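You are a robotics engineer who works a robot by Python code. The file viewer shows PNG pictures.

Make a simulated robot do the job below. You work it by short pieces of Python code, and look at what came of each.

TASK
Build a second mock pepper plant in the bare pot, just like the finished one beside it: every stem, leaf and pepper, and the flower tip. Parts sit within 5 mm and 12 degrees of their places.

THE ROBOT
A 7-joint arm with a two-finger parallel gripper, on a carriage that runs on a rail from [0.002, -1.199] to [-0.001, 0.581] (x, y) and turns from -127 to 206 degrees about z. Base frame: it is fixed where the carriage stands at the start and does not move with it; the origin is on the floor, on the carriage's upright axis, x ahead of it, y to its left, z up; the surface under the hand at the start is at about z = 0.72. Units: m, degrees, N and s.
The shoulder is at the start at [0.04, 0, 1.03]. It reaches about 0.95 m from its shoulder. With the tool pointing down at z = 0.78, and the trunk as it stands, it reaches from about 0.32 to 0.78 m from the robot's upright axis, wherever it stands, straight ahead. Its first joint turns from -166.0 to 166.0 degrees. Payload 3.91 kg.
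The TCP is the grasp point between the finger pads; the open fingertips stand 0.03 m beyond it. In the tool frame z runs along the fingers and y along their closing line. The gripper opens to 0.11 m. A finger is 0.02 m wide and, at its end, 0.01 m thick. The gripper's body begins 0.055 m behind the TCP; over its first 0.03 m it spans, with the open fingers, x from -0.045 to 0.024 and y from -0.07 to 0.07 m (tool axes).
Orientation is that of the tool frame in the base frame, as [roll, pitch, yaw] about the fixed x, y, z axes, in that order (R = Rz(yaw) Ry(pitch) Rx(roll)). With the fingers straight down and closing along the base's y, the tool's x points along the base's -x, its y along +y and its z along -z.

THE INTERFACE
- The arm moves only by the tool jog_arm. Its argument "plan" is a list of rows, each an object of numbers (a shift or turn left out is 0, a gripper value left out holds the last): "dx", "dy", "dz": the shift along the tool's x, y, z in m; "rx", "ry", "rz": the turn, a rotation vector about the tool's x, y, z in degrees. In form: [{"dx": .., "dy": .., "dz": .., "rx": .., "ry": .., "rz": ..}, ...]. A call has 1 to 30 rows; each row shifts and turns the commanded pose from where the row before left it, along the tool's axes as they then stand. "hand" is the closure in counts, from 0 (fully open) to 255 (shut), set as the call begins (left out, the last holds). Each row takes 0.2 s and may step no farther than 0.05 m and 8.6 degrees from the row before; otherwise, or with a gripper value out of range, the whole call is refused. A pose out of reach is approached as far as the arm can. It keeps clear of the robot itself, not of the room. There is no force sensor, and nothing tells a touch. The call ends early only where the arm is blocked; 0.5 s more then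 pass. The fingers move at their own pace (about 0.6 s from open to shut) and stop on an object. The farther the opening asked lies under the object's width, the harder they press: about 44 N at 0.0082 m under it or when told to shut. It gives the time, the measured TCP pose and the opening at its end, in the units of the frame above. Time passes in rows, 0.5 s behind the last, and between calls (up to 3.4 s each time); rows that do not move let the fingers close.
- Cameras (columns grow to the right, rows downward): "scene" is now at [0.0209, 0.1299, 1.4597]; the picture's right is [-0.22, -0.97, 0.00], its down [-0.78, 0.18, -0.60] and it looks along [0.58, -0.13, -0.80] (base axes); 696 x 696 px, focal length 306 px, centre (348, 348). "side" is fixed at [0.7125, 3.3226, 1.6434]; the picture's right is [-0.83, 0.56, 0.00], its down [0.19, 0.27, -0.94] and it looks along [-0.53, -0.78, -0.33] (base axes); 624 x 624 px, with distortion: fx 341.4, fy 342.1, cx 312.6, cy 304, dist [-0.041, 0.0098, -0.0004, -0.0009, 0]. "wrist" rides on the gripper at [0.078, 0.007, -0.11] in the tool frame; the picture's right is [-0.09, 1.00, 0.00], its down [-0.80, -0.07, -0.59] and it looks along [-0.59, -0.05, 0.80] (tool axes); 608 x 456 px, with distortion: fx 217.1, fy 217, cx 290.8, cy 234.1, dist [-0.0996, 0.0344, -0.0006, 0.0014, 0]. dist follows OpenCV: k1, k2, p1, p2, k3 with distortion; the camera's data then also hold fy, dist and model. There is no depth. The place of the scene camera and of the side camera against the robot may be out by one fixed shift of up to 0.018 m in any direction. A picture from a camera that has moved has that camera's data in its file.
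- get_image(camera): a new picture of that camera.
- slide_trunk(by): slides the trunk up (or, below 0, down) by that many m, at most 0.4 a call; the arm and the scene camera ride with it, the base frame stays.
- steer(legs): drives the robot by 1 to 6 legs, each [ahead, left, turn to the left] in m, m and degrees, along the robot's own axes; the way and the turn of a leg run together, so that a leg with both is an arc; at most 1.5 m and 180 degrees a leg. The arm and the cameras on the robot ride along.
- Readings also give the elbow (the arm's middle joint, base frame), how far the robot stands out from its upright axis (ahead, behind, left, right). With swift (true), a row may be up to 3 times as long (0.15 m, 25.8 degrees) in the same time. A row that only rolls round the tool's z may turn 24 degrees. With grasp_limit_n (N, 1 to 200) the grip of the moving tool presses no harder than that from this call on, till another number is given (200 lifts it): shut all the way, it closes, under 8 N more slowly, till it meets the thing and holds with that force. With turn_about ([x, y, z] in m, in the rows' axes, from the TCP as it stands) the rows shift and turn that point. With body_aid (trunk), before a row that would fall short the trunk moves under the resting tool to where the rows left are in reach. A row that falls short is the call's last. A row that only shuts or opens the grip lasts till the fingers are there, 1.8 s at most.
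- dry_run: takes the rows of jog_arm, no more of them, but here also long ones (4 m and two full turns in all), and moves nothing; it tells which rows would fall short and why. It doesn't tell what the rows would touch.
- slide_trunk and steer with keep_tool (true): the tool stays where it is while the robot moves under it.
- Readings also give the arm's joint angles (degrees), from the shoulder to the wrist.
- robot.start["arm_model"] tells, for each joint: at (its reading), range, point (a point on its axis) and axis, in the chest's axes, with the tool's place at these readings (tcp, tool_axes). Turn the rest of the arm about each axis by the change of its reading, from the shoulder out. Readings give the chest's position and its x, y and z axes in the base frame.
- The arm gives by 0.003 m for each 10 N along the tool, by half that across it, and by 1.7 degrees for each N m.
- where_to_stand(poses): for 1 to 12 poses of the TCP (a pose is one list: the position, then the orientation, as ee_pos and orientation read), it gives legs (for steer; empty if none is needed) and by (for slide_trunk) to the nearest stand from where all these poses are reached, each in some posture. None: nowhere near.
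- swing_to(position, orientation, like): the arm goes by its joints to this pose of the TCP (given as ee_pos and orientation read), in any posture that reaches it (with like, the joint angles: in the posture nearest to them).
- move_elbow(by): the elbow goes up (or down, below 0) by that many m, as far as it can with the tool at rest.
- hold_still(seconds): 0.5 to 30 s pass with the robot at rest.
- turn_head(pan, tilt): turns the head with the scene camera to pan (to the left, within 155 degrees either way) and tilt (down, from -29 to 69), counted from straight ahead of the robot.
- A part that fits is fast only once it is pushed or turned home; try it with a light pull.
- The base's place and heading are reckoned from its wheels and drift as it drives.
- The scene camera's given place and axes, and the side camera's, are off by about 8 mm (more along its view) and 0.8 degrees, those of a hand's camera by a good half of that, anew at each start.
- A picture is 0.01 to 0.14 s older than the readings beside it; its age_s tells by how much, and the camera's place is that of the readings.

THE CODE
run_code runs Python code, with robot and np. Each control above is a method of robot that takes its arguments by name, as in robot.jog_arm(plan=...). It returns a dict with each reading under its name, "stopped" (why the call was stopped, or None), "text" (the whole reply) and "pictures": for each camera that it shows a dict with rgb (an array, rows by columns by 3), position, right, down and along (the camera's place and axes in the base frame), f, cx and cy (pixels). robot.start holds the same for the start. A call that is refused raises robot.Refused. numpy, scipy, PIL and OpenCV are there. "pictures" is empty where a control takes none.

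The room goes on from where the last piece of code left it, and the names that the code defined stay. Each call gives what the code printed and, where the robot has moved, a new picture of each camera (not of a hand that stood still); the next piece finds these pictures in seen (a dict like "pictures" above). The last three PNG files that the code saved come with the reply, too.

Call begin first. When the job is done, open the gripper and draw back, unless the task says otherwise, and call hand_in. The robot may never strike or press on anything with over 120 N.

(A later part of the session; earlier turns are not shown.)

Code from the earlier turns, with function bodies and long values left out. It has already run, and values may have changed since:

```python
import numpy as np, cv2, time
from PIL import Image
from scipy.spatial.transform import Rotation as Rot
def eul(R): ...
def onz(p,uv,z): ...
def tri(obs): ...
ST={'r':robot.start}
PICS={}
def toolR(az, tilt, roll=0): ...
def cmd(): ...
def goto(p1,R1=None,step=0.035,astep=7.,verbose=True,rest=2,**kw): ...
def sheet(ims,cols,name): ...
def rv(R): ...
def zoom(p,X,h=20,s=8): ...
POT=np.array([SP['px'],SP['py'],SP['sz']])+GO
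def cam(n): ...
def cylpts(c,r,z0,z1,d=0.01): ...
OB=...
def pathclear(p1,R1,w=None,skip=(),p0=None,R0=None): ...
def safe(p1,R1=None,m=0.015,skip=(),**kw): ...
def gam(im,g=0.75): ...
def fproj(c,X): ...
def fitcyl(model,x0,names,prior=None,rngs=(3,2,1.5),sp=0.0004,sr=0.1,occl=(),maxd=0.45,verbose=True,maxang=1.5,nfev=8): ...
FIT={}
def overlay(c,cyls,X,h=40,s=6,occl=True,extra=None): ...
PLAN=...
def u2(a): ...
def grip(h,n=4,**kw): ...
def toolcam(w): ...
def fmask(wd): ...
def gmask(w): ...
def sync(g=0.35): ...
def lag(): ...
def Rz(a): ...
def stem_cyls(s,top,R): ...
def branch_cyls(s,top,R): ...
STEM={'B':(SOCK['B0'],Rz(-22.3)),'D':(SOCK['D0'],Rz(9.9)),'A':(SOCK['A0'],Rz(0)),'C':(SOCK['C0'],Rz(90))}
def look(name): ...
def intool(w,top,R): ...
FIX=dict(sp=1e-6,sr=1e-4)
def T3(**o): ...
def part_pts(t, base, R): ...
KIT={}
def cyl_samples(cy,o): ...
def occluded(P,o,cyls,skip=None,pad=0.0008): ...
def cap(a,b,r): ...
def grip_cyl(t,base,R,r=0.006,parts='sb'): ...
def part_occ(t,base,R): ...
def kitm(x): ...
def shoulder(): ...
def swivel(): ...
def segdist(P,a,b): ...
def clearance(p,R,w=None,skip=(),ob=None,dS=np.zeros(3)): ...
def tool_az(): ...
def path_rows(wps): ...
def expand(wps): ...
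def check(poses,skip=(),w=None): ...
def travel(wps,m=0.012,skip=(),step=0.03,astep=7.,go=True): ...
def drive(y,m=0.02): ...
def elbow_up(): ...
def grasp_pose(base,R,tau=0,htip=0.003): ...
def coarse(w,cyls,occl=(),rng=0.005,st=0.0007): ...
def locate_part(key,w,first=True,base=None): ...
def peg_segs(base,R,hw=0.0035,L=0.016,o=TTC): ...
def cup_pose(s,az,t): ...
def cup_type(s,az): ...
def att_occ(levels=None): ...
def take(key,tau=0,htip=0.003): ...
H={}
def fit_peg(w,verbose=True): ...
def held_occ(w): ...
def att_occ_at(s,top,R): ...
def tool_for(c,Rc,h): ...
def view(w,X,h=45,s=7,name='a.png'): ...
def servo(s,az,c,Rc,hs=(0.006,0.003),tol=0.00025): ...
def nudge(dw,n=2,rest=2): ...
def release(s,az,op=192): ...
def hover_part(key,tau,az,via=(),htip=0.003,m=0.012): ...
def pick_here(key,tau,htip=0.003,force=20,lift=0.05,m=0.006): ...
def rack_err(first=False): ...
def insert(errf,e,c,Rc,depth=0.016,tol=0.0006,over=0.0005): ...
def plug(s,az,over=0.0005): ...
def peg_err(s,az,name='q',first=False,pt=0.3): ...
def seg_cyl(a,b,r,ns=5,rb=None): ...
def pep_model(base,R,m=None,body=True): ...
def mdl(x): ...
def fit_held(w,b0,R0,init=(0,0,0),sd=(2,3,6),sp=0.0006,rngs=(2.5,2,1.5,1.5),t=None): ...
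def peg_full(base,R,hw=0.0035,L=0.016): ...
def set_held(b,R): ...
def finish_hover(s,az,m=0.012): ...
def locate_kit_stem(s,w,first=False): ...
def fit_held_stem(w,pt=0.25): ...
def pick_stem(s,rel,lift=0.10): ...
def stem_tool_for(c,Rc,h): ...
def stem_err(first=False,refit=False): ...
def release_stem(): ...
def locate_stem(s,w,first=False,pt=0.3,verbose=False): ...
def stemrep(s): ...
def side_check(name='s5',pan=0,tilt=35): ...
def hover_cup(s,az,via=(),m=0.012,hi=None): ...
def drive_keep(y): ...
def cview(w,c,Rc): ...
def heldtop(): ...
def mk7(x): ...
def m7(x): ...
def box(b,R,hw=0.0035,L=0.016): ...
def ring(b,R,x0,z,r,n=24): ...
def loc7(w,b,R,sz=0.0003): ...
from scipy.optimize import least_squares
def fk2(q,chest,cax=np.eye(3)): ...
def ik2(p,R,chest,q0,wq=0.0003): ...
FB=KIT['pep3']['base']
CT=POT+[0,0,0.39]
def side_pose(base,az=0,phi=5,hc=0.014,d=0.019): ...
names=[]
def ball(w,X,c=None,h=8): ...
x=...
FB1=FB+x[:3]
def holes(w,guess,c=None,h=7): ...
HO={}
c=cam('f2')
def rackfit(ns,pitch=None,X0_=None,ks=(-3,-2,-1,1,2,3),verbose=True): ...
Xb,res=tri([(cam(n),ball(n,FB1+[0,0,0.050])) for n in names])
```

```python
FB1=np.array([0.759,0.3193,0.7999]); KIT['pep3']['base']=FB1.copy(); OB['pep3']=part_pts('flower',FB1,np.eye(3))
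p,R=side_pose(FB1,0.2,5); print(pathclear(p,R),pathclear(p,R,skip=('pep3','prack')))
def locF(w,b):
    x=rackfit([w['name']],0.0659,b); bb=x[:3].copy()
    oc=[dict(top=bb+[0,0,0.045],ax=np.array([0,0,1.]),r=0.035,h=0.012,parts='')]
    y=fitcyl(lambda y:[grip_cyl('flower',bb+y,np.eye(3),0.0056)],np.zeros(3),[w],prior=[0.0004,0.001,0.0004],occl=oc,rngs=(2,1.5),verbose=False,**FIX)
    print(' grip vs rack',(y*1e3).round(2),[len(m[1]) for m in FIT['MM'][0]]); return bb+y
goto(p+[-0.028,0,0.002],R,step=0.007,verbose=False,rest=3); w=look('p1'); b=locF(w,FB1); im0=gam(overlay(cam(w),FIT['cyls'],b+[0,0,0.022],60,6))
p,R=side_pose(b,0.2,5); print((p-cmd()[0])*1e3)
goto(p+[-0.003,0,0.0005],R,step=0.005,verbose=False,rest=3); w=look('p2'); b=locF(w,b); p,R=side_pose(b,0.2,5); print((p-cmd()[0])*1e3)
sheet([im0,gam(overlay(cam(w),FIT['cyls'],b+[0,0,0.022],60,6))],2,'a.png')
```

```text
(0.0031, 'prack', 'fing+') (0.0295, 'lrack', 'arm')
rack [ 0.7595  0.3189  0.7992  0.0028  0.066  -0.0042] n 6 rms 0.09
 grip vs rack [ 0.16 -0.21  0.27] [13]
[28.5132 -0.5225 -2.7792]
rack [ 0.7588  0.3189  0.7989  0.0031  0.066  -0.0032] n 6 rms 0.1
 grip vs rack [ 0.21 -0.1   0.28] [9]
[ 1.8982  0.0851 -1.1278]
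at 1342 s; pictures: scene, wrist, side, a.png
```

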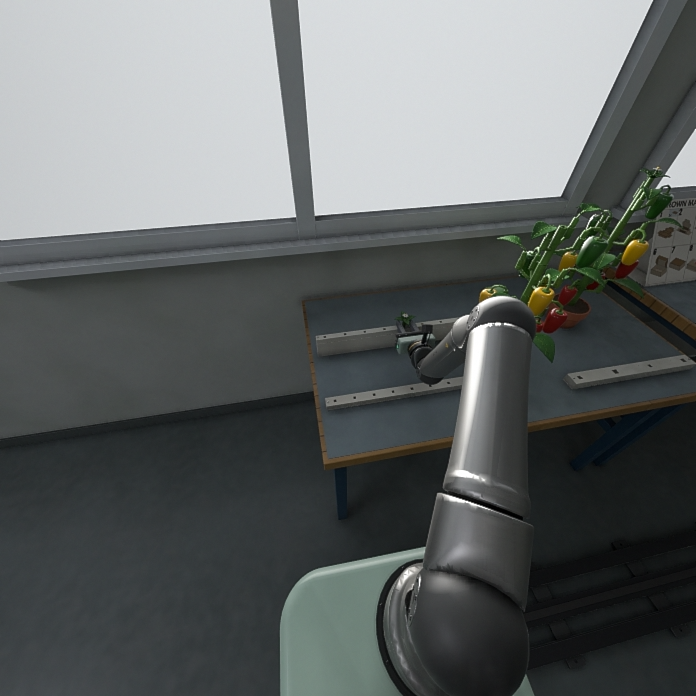

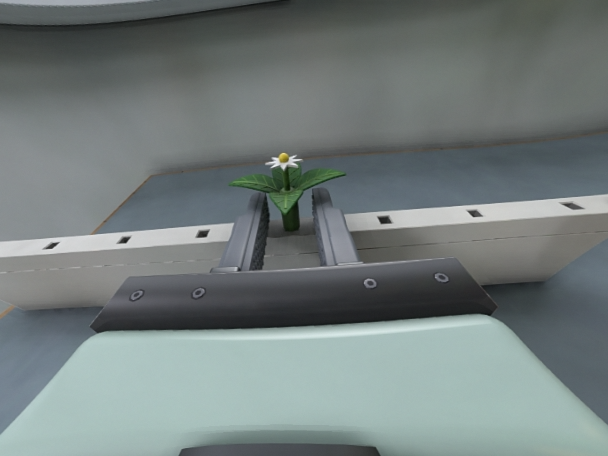

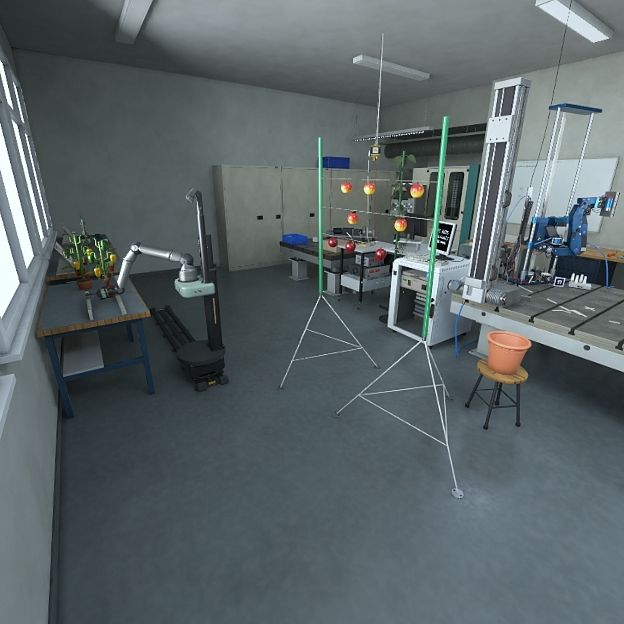

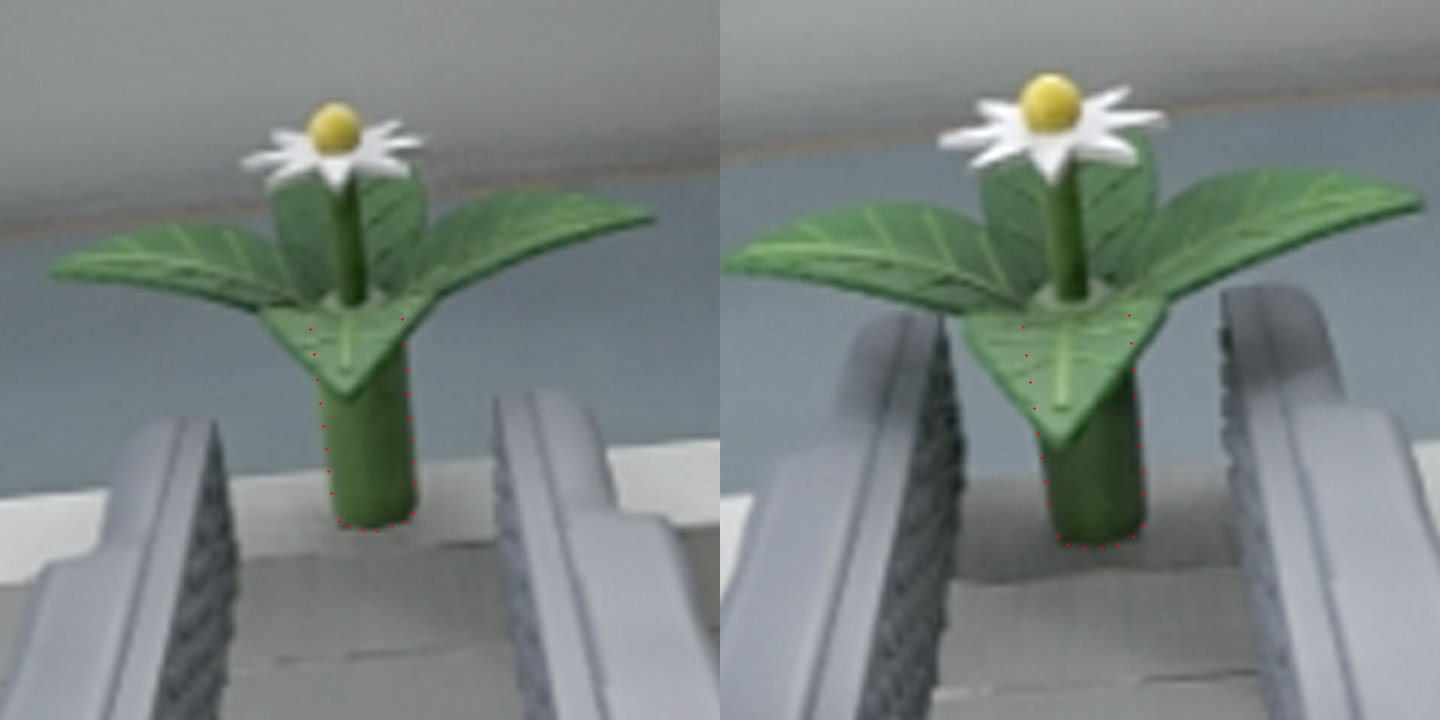

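```python
nudge([0.0015,0,-0.0006]); w=look('p2'); b=locF(w,b); p,R=side_pose(b,0.2,5); print((p-cmd()[0])*1e3)
assert abs((p-cmd()[0])[1])<0.0009
hb,hR=intool(w,b,Rz(0.2)); print(hb*1e3,eul(hR)); u0=ball(w,b+[0,0,0.0505])
print(grip(255,7,grasp_limit_n=20)); w1=look('p3'); b1=locF(w1,b); hb1,_=intool(w1,b1,Rz(0.2)); print(hb1*1e3,ball(w1,b+[0,0,0.0505])-u0)
assert 0.009<ST['r']['gripper_width']<0.0135
goto(cmd()[0]+[0,0,0.022],step=0.003,verbose=False); l=lag(); print(l)
assert abs(l[0][2])<3
goto(cmd()[0]+[0,0,0.04],step=0.008,verbose=False); w2=look('p4')
H.clear(); H.update(t='flower',key='pep3',base=hb1*[1,0,1],R=hR,tau=0); set_held(H['base'],H['R']); OB.pop('pep3'); FL=KIT.pop('pep3')
t=toolcam(w2); print(ball(w2,H['base']+H['R'][:,2]*0.0505,t)-u0)
sheet([gam(overlay(toolcam(k),[grip_cyl('flower',H['base'],H['R'],0.0056)],H['base']+H['R'][:,2]*0.018,65,6,extra=box(H['base'],H['R']))) for k in (w1,w2)],2,'a.png')
```

```text
rack [ 0.7592  0.3195  0.7993  0.0024  0.066  -0.003 ] n 6 rms 0.09
 grip vs rack [ 0.32 -0.07  0.39] [9]
[ 0.3464  0.5182 -0.5998]
[-14.5207  -0.5493  20.6137] [-178.1301  -85.0136   -1.9661]
0.011
rack [ 0.7594  0.3194  0.7995  0.0013  0.066  -0.0022] n 6 rms 0.13
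 grip vs rack [0.54 0.06 0.62] [3]
[-14.5019  -0.5816  20.6689] [ 1.7091 -0.1637]
(array([ 0.1, -0.2,  0. ]), array([-0.06, -0.17, -0.06]))
[ 1.585  -0.1741]
at 1349 s; pictures: scene, wrist, side, a.png
```

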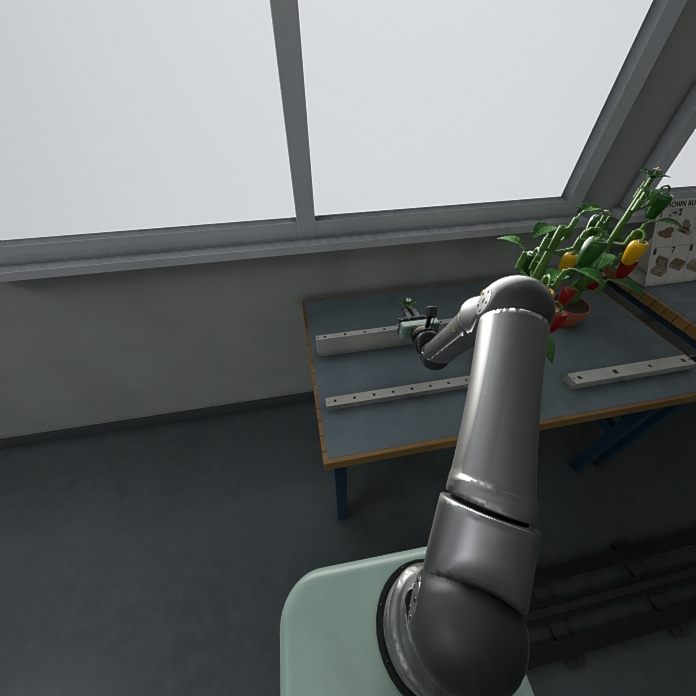

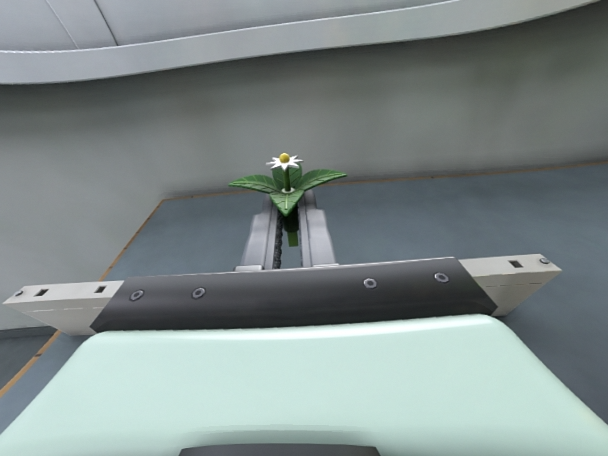

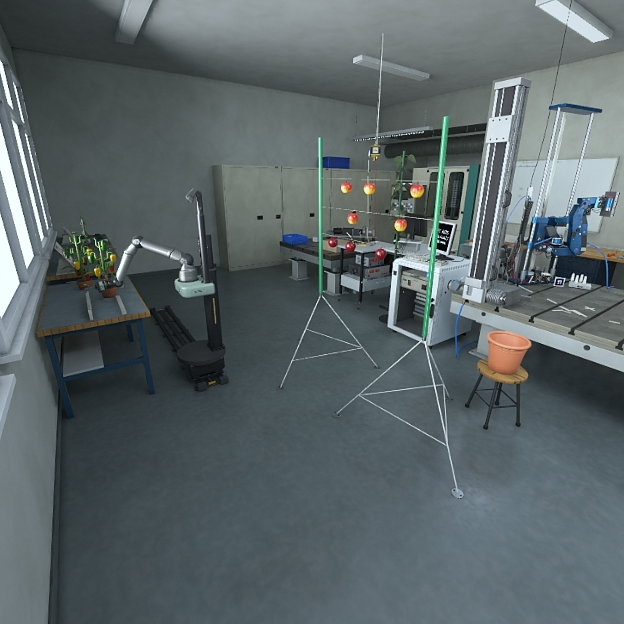

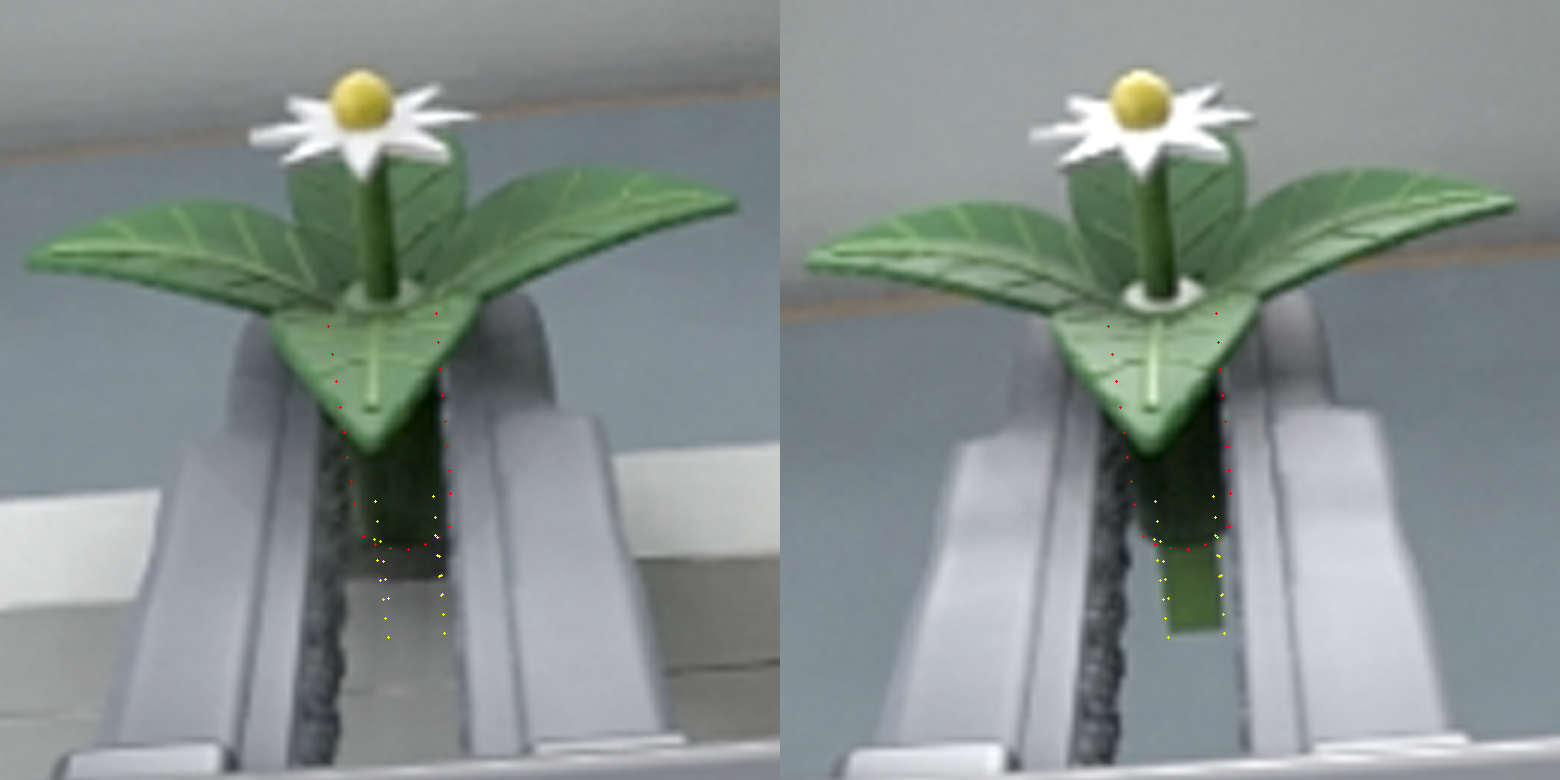

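```python
STEM['C']=(POT+[0.001,-0.004,0.39],Rot.from_rotvec(np.radians([1.4,-0.4,0.5])).as_matrix())
c,Rc=STEM['C']; pt_,Rt_=tool_for(c,Rc,0.008); print(pt_,eul(Rt_))
R=toolR(0.5,85,180)
for wp in ([0.70,0.37,1.00],[0.60,0.35,1.22],[0.52,0.25,1.28],[0.50,0.06,1.27]):
    print(pathclear(np.array(wp),R)); safe(wp,R,m=0.02,step=0.02,astep=3); sync()
print(pathclear(pt_+[-0.06,0,0],Rt_)); safe(pt_+[-0.06,0,0],Rt_,m=0.012,step=0.012,rest=3)
w=look('k0'); print(ball(w,H['base']+H['R'][:,2]*0.0505,toolcam(w))-u0)
sheet([gam(overlay(cam(w),stem_cyls('C',*STEM['C']),c+[0,0,-0.01],100,6))],1,'a.png')
```

```text
[0.5844 0.0558 1.2241] [-161.9834  -85.1831  -17.6223]
(0.0589, 'prack', 'held')
t 1350.5 pos [0.6985, 0.3719, 0.9996] ori [-178.3, -85.0, -1.1] w 0.011 q [29.8, 41.2, 16.1, 111.2, 157.8, 54.5, 0.7] base [-0.0011, 0.5169, -1.3] chestz 1.0486 stopped None
(0.0773, 'D110', 'body2')
t 1353.6 pos [0.6017, 0.351, 1.22] ori [176.7, -84.9, 3.8] w 0.011 q [40.7, 7.2, 17.7, 119.4, 137.4, 37.7, 31.0] base [-0.0011, 0.5169, -1.3] chestz 1.0486 stopped None
(0.0659, 'C115', 'body')
t 1355.8 pos [0.5205, 0.2486, 1.2811] ori [176.6, -84.9, 4.1] w 0.011 q [51.5, 1.8, 8.4, 114.9, 108.5, 47.7, 57.8] base [-0.0011, 0.517, -1.3] chestz 1.0486 stopped None
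(0.0345, 'C115', 'held')
t 1358.2 pos [0.5015, 0.06, 1.2705] ori [-178.5, -84.9, -0.9] w 0.011 q [62.0, 22.2, 3.2, 89.4, 95.2, 60.6, 68.2] base [-0.0011, 0.517, -1.3] chestz 1.0484 stopped None
(0.0434, 'C115', 'fing-')
t 1359.9 pos [0.5255, 0.0568, 1.2252] ori [-161.9, -85.1, -17.3] w 0.011 q [60.7, 26.7, 4.3, 90.2, 99.1, 59.2, 62.9] base [-0.0011, 0.5169, -1.3] chestz 1.0484 stopped None
[1.1477 0.1828]
at 1360 s; pictures: scene, wrist, side, a.png
```

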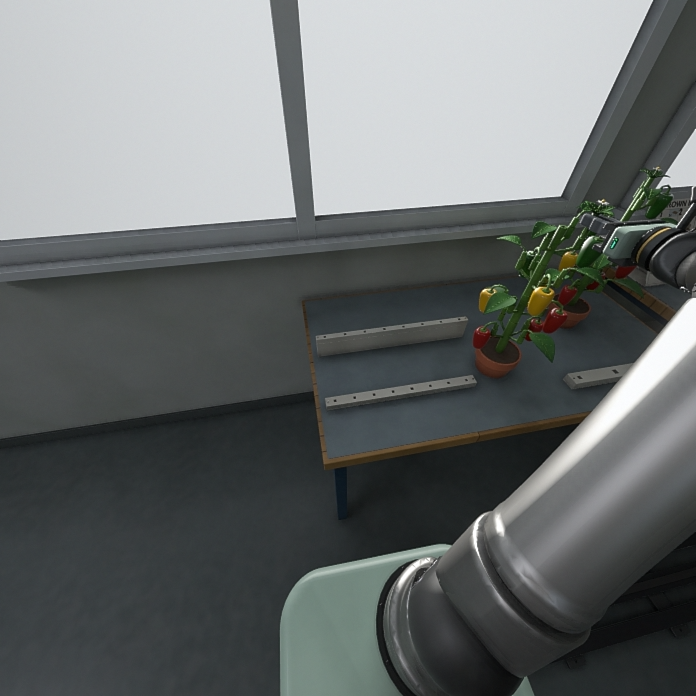

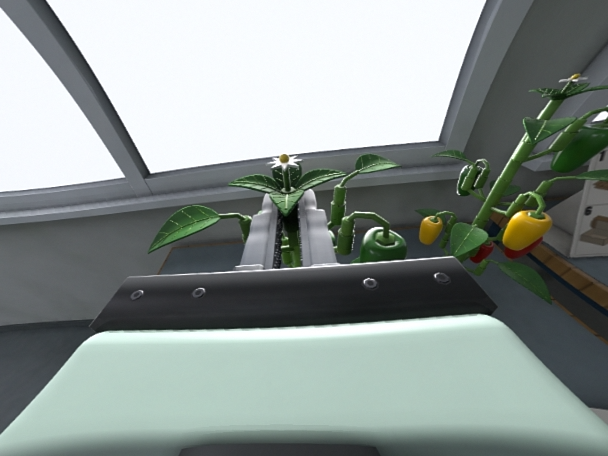

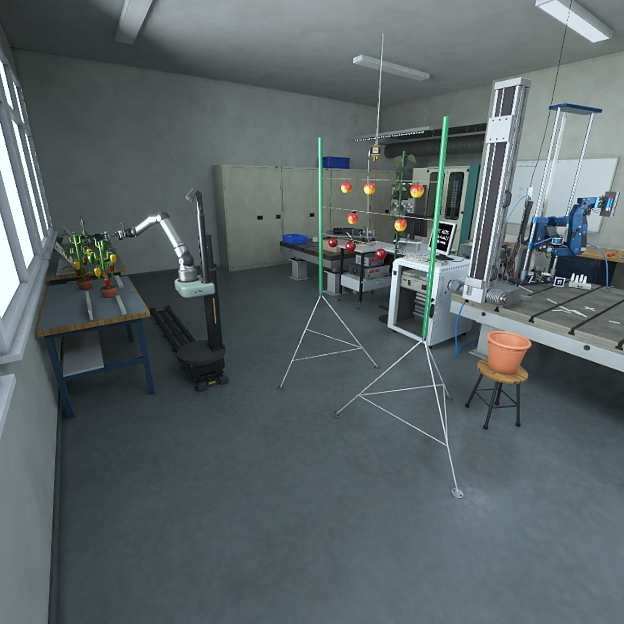

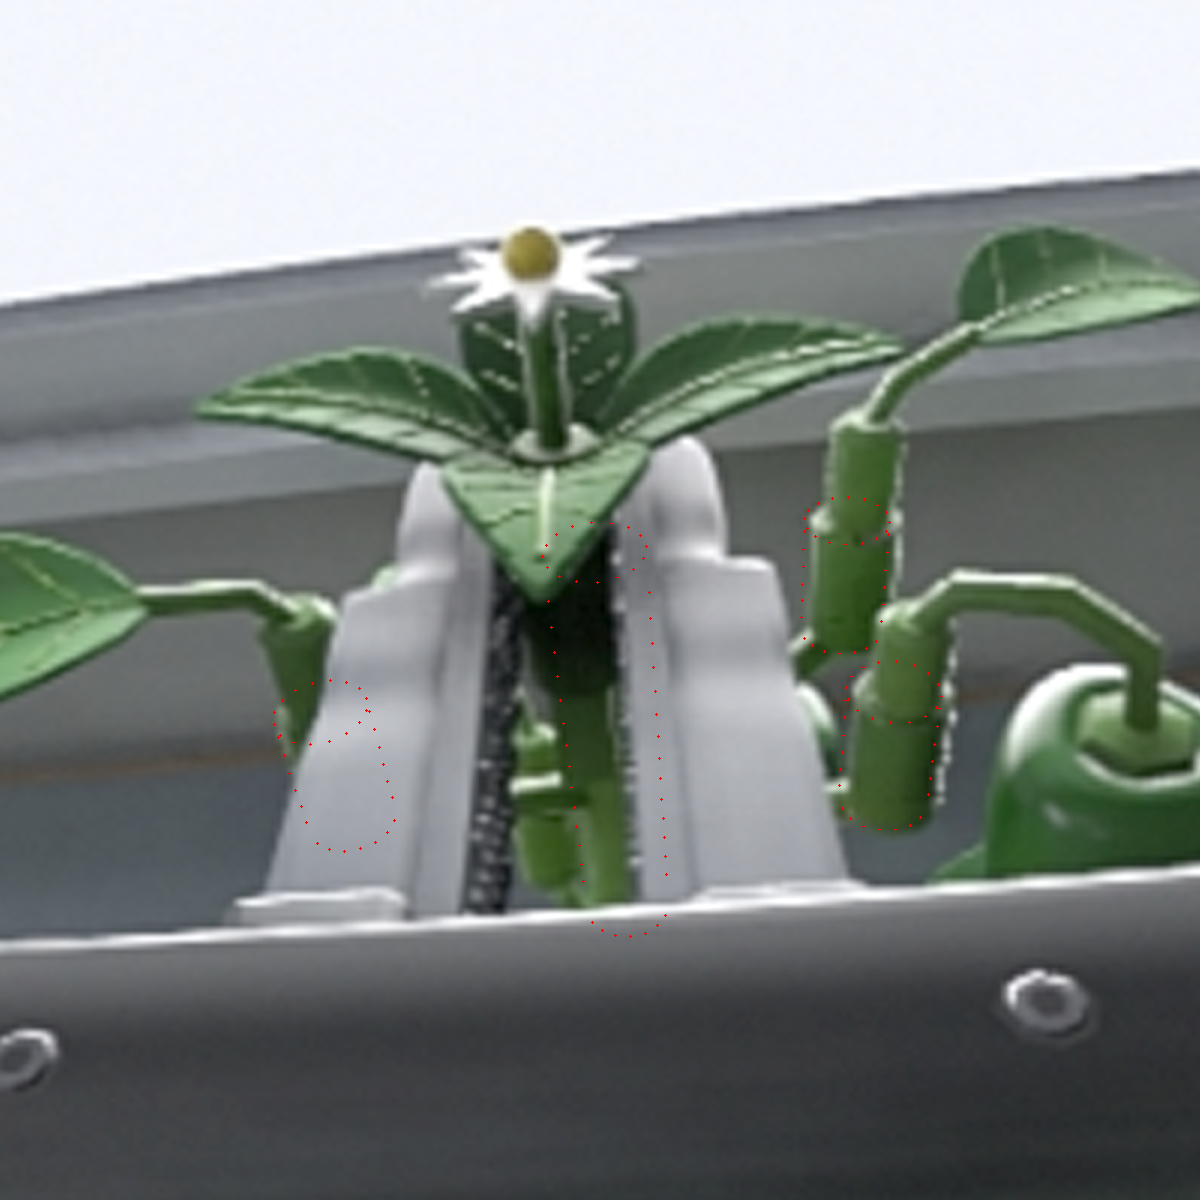

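```python
def heldmask(w):
    t=toolcam(w); m=fmask(w['w']).copy(); P=np.r_[cylpts([0,0],0.038,0.03,0.043,0.002),cylpts([0,0],0.014,0.03,0.056,0.002),cylpts([0,0],0.007,-0.017,0.03,0.002)]
    M=np.zeros_like(m)
    for Q in (cylpts([0,0],0.038,0.033,0.042,0.002),cylpts([0,0],0.014,0.03,0.056,0.002),cylpts([0,0],0.0065,0,0.03,0.002),box(np.zeros(3),np.eye(3),0.0042,0.0168)):
        uv=fproj(t,H['base']+Q@H['R'].T); cv2.fillConvexPoly(M,cv2.convexHull(np.round(uv).astype(np.int32)),1)
    return np.maximum(m,M*(m.max()))
names=[]
for i,dp in enumerate([[-0.075,0.04,0.0],[-0.075,-0.05,0.0],[-0.05,-0.035,0.01]]):
    print(pathclear(pt_+dp,Rt_)); safe(pt_+dp,Rt_,m=0.015,step=0.012,rest=3,verbose=False); w=look(f'k{i+1}'); w['mask']=heldmask(w); names.append(f'k{i+1}')
top,R=STEM['C']; mk=lambda x:(top+x[:3],Rot.from_rotvec(x[3:]*10).as_matrix()@R)
x=fitcyl(lambda x:stem_cyls('C',*mk(x)),np.zeros(6),names,prior=np.r_[0.002,0.002,0.001,np.radians([0.6,0.6,1.0])/10],occl=branch_cyls('C',top,R)+att_occ_at('C',top,R),rngs=(2.5,2,1.5,1.5))
c,Rc=mk(x); print((c-CT)*1e3,rv(Rc),FIT['sd'][:3]*1e3,np.degrees(FIT['sd'][3:]*10),FIT['dev'])
sheet([gam(overlay(FIT['cams'][n],FIT['cyls'],c+[0,0,-0.015],74,4)) for n in names],3,'a.png')
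```

```text
(0.0238, 'C115', 'fing-')
(0.0398, 'C115', 'fing-')
(0.0305, 'C250', 'held')
fit n 84 med px 0.231
[ 1.8595 -4.3231 -0.0561] [1.3124 0.1186 0.4266] [0.5771 0.4212 0.5027] [0.3494 0.3596 0.3122] [[-0.     -0.0002 -0.     -0.0004  0.0001 -0.0006]
 [ 0.      0.     -0.     -0.     -0.0002  0.    ]
 [-0.      0.0002  0.0001  0.0006 -0.0001  0.0006]]
at 1365 s; pictures: scene, wrist, side, a.png
```

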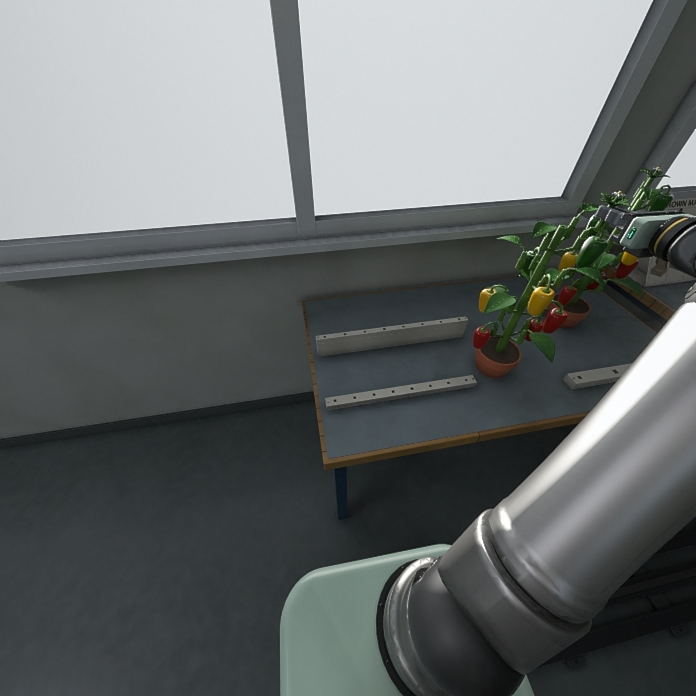

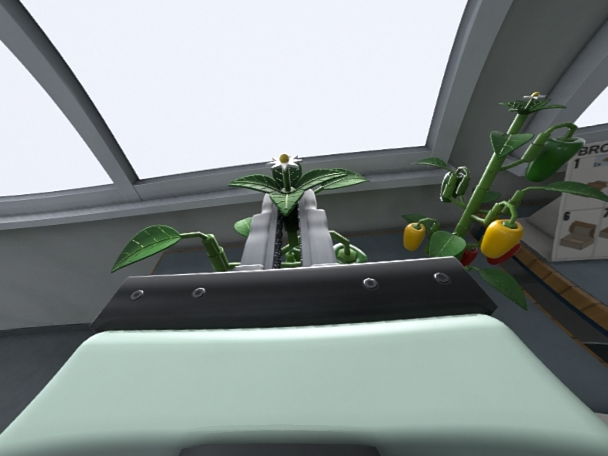

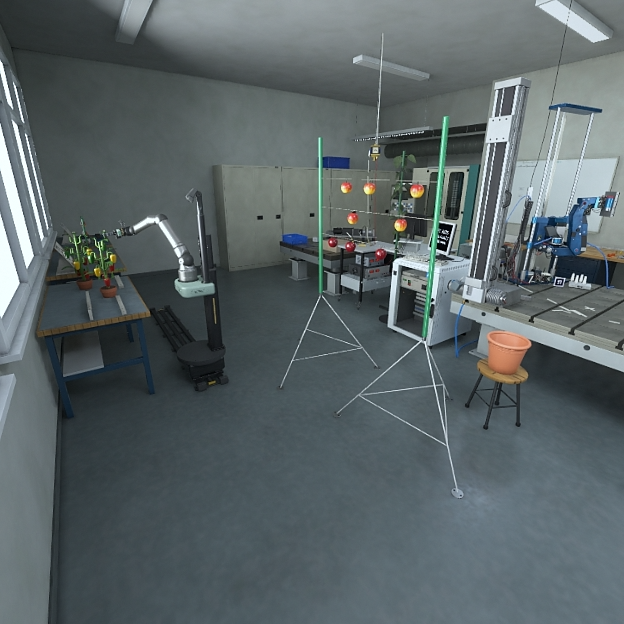

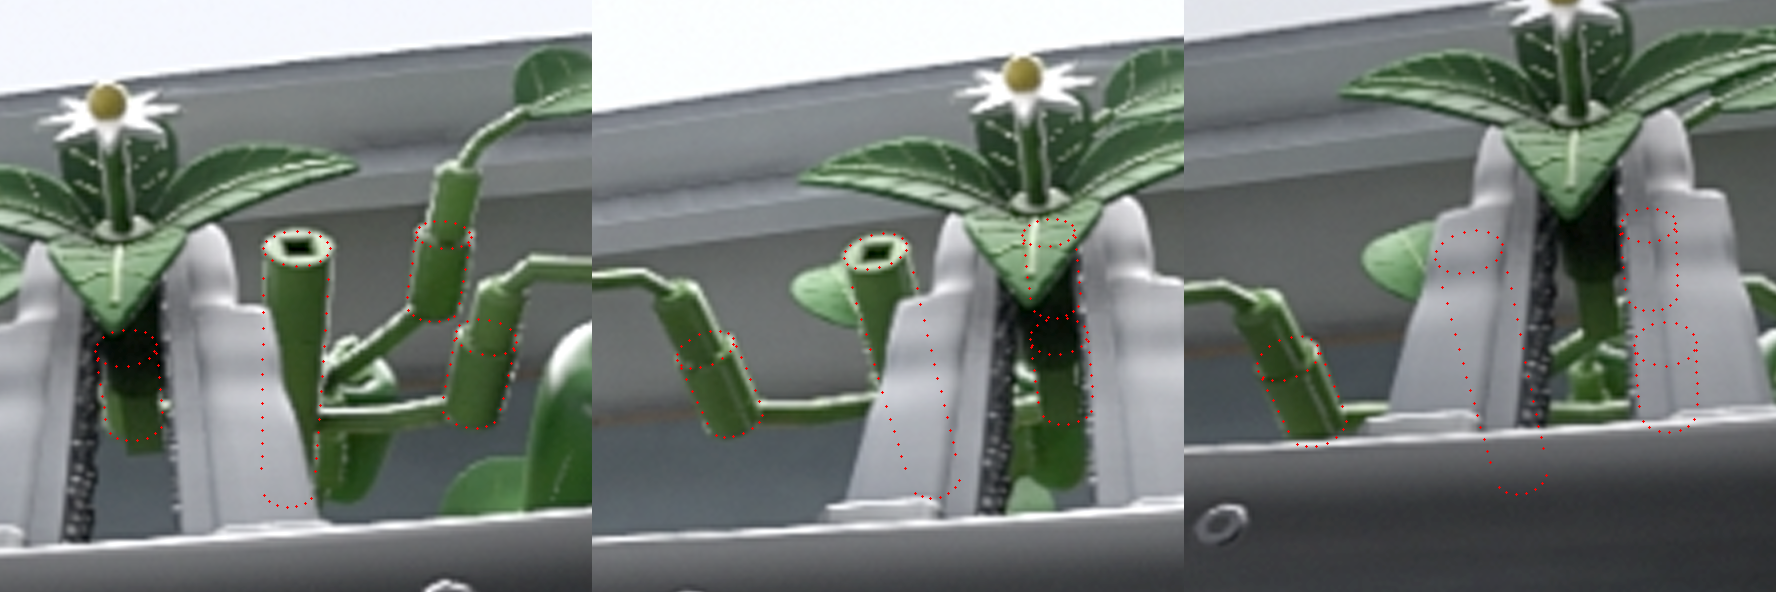

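```python
STEM['C']=(c,Rc); pt_,Rt_=tool_for(c,Rc,0.010)
safe(pt_+[-0.05,0,0.002],Rt_,m=0.012,step=0.01,verbose=False)
print(pathclear(pt_,Rt_),pathclear(pt_,Rt_,skip=('stemC',)))
goto(pt_,Rt_,step=0.007,verbose=False); pt_,Rt_=tool_for(c,Rc,0.007); goto(pt_,Rt_,step=0.002,verbose=False,rest=3)
def fview(w,c,Rc,h=20,s=20,dots=True):
    p,R=w['pose']; b=p+R@H['base']; Rp=R@H['R']; sq=np.concatenate([np.linspace(a,b_,6) for a,b_ in zip(*(lambda C:(C,np.roll(C,1,0)))(np.array([c+Rc@[sx*0.0038,sy*0.0038,0] for sx,sy in ((-1,-1),(-1,1),(1,1),(1,-1))])))])
    if not dots: return gam(zoom(cam(w),c+[0,0,0.004],h,s))
    return gam(overlay(cam(w),stem_cyls('C',c,Rc)[:1]+[dict(kind='seg',a=b+Rp@[-0.0035,-0.0035,-0.016],b=b+Rp@[-0.0035,0.0035,-0.016],n=7)],c+[0,0,0.004],h,s,occl=False,extra=sq))
def ferr(name='q'):
    w=look(name); p,R=w['pose']; c,Rc=STEM['C']; e=Rc.T@(p+R@(H['base']-H['R'][:,2]*0.016)-c); print(' e',(e*1e3).round(2),rv(Rc.T@R@H['R']).round(1),'ball',(ball(w,H['base']+H['R'][:,2]*0.0505,toolcam(w))-u0).round(2)); return e,w
e,w=ferr()
sheet([fview(w,c,Rc),fview(w,c,Rc,dots=False)],2,'a.png')
```

```text
(0.01, 'stemC', 'held') (0.0216, 'C115', 'body')
 e [0.38 0.42 7.15] [-0.2 -0.2 -0. ] ball [1.25 0.09]
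at 1370 s; pictures: scene, wrist, side, a.png
```

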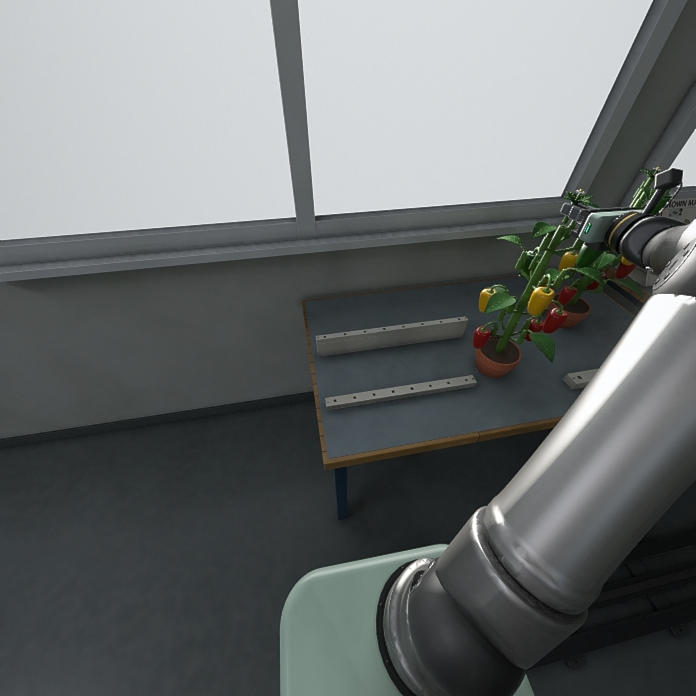

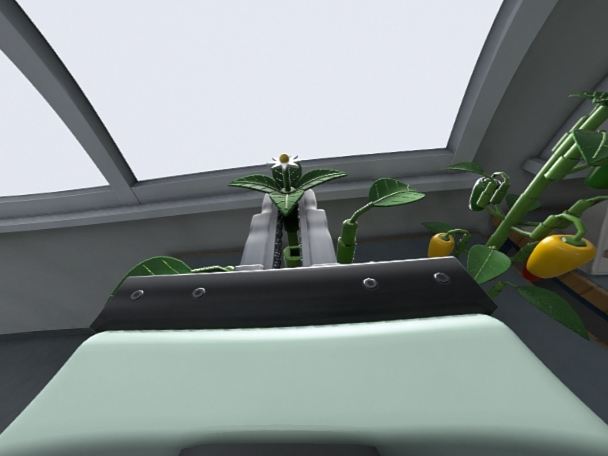

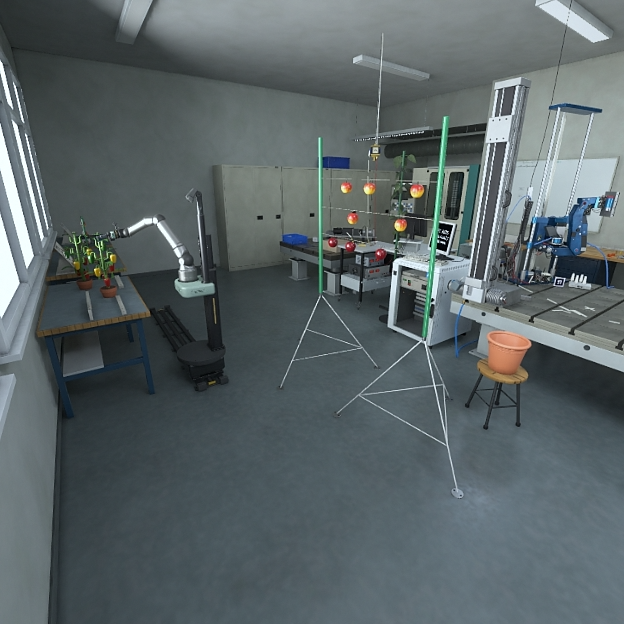

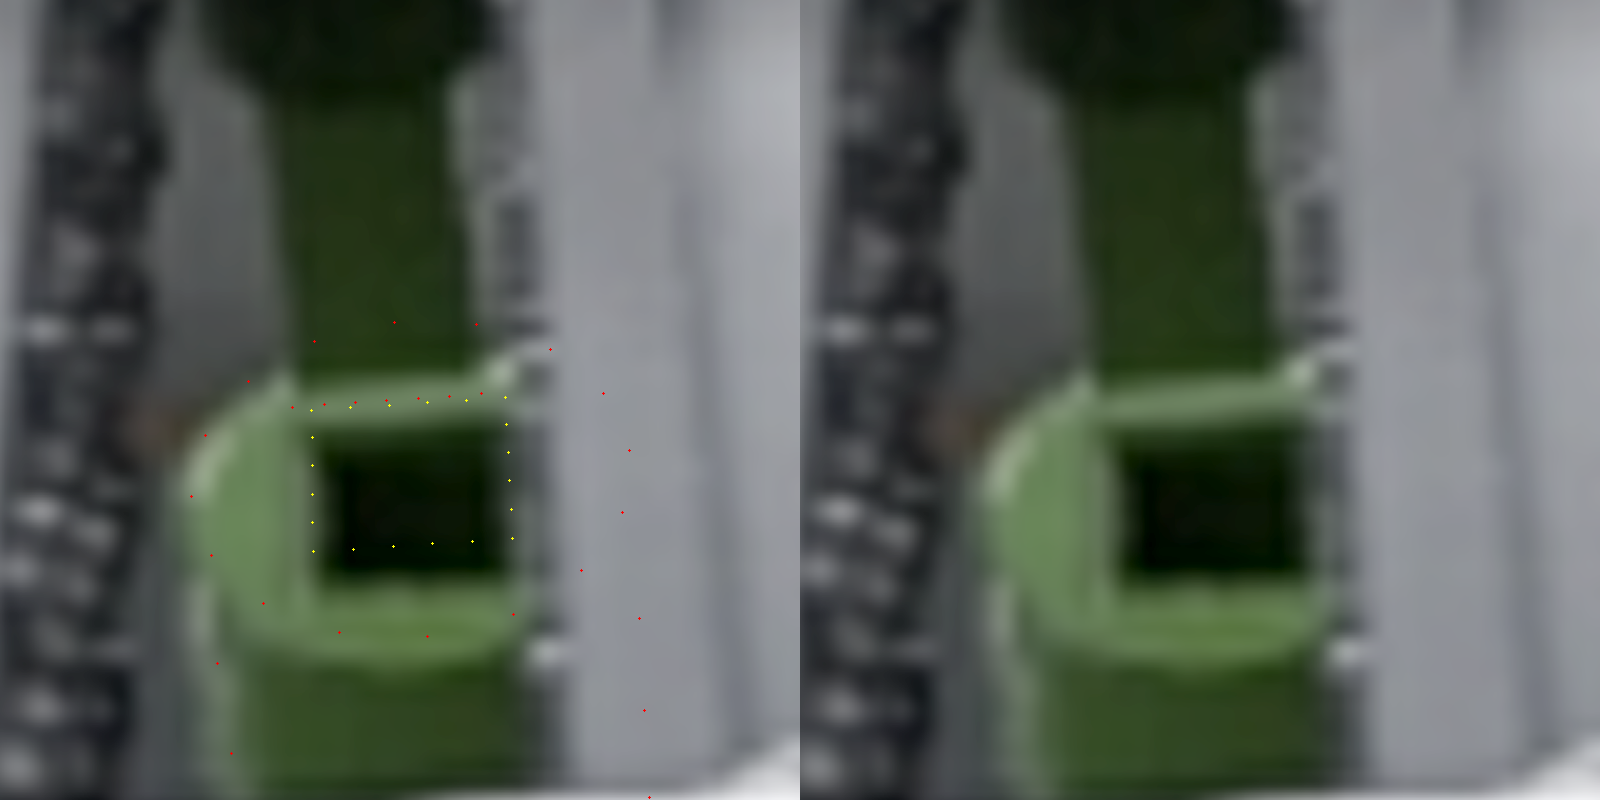

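```python
wq=w; wq['mask']=heldmask(wq); PICS['kq']=wq
goto(cmd()[0]+[0,0,0.004],step=0.004,verbose=False); pt_,Rt_=tool_for(c,Rc,0.010)
goto(pt_+[-0.04,0,0.001],Rt_,step=0.008,verbose=False)
names=['k1','k2']
for i,dp in enumerate([[-0.055,-0.012,-0.012],[-0.06,-0.006,-0.025],[-0.07,-0.018,-0.03],[-0.06,-0.012,-0.018]]):
    print(pathclear(pt_+dp,Rt_)); safe(pt_+dp,Rt_,m=0.012,step=0.008,rest=3,verbose=False); w=look(f'k{i+4}'); w['mask']=heldmask(w); names.append(f'k{i+4}')
top,R=STEM['C']; mk=lambda x:(top+x[:3],Rot.from_rotvec(x[3:]*10).as_matrix()@R)
def cmodel(top,R):
    o=stem_cyls('C',top,R)
    for az,t in PLAN['C']['cups']: o.append(grip_cyl(t,top+R@(0.05*u2(az)-[0,0,0.012 if t in 'Ll' else 0.020]),R,0.0056,parts='s'))
    return o
oc=branch_cyls('C',top,R)+att_occ_at('C',top,R)
for nn in (names,names+['kq']):
    x=fitcyl(lambda x:stem_cyls('C',*mk(x)),np.zeros(6),nn,prior=np.r_[0.002,0.002,0.001,np.radians([0.6,0.6,1.0])/10],occl=oc,rngs=(2.5,2,1.5,1.5))
    c2,Rc2=mk(x); print((c2-CT)*1e3,rv(Rc2),FIT['sd'][:3]*1e3,np.degrees(FIT['sd'][3:]*10)); print((FIT['dev']*1e3).round(2))
sheet([gam(overlay(FIT['cams'][n],FIT['cyls'],c+[0,0,-0.015],74,4)) for n in names[2:]]+[gam(overlay(FIT['cams']['k6'],FIT['cyls'],c,37,8)),gam(overlay(FIT['cams']['kq'],FIT['cyls'],c+[0,-0.02,0],49,6))],3,'a.png')
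```

```text
(0.0311, 'stemC', 'held')
(0.0319, 'C250', 'fing+')
(0.0331, 'C250', 'held')
(0.0328, 'C250', 'fing+')
fit n 157 med px 0.242
[ 2.5702 -4.0456 -0.2155] [ 1.278  -0.0957  0.9166] [0.3404 0.2681 0.3207] [0.1898 0.209  0.2494]
[[ 0.23  0.06  0.09  0.12 -1.01  0.87]
 [ 0.07 -0.02 -0.04 -0.21 -0.26 -0.21]
 [-0.04  0.08  0.22  0.17 -0.45  0.16]
 [ 0.15  0.16 -0.06  1.31 -0.17 -0.04]
 [-0.13 -0.36 -0.14 -1.21  1.   -1.16]
 [-0.3   0.07 -0.04 -0.22  0.91  0.41]]
fit n 173 med px 0.247
[ 2.3389 -4.0675 -0.4025] [ 1.2457 -0.0881  0.6586] [0.3179 0.2464 0.3035] [0.1875 0.205  0.2311]
[[ 0.11 -0.01 -0.05  0.12 -0.26  0.33]
 [ 0.01 -0.01 -0.07 -0.26 -0.01 -0.06]
 [-0.1   0.13  0.18  0.21 -0.25  0.37]
 [ 0.01  0.17 -0.08  1.46  0.32 -0.13]
 [-0.2  -0.34 -0.18 -1.28  1.27 -1.02]
 [-0.41  0.07 -0.13 -0.17  1.38  0.42]
 [ 0.57 -0.02  0.38 -0.09 -2.21  0.23]]
at 1377 s; pictures: scene, wrist, side, a.png
```

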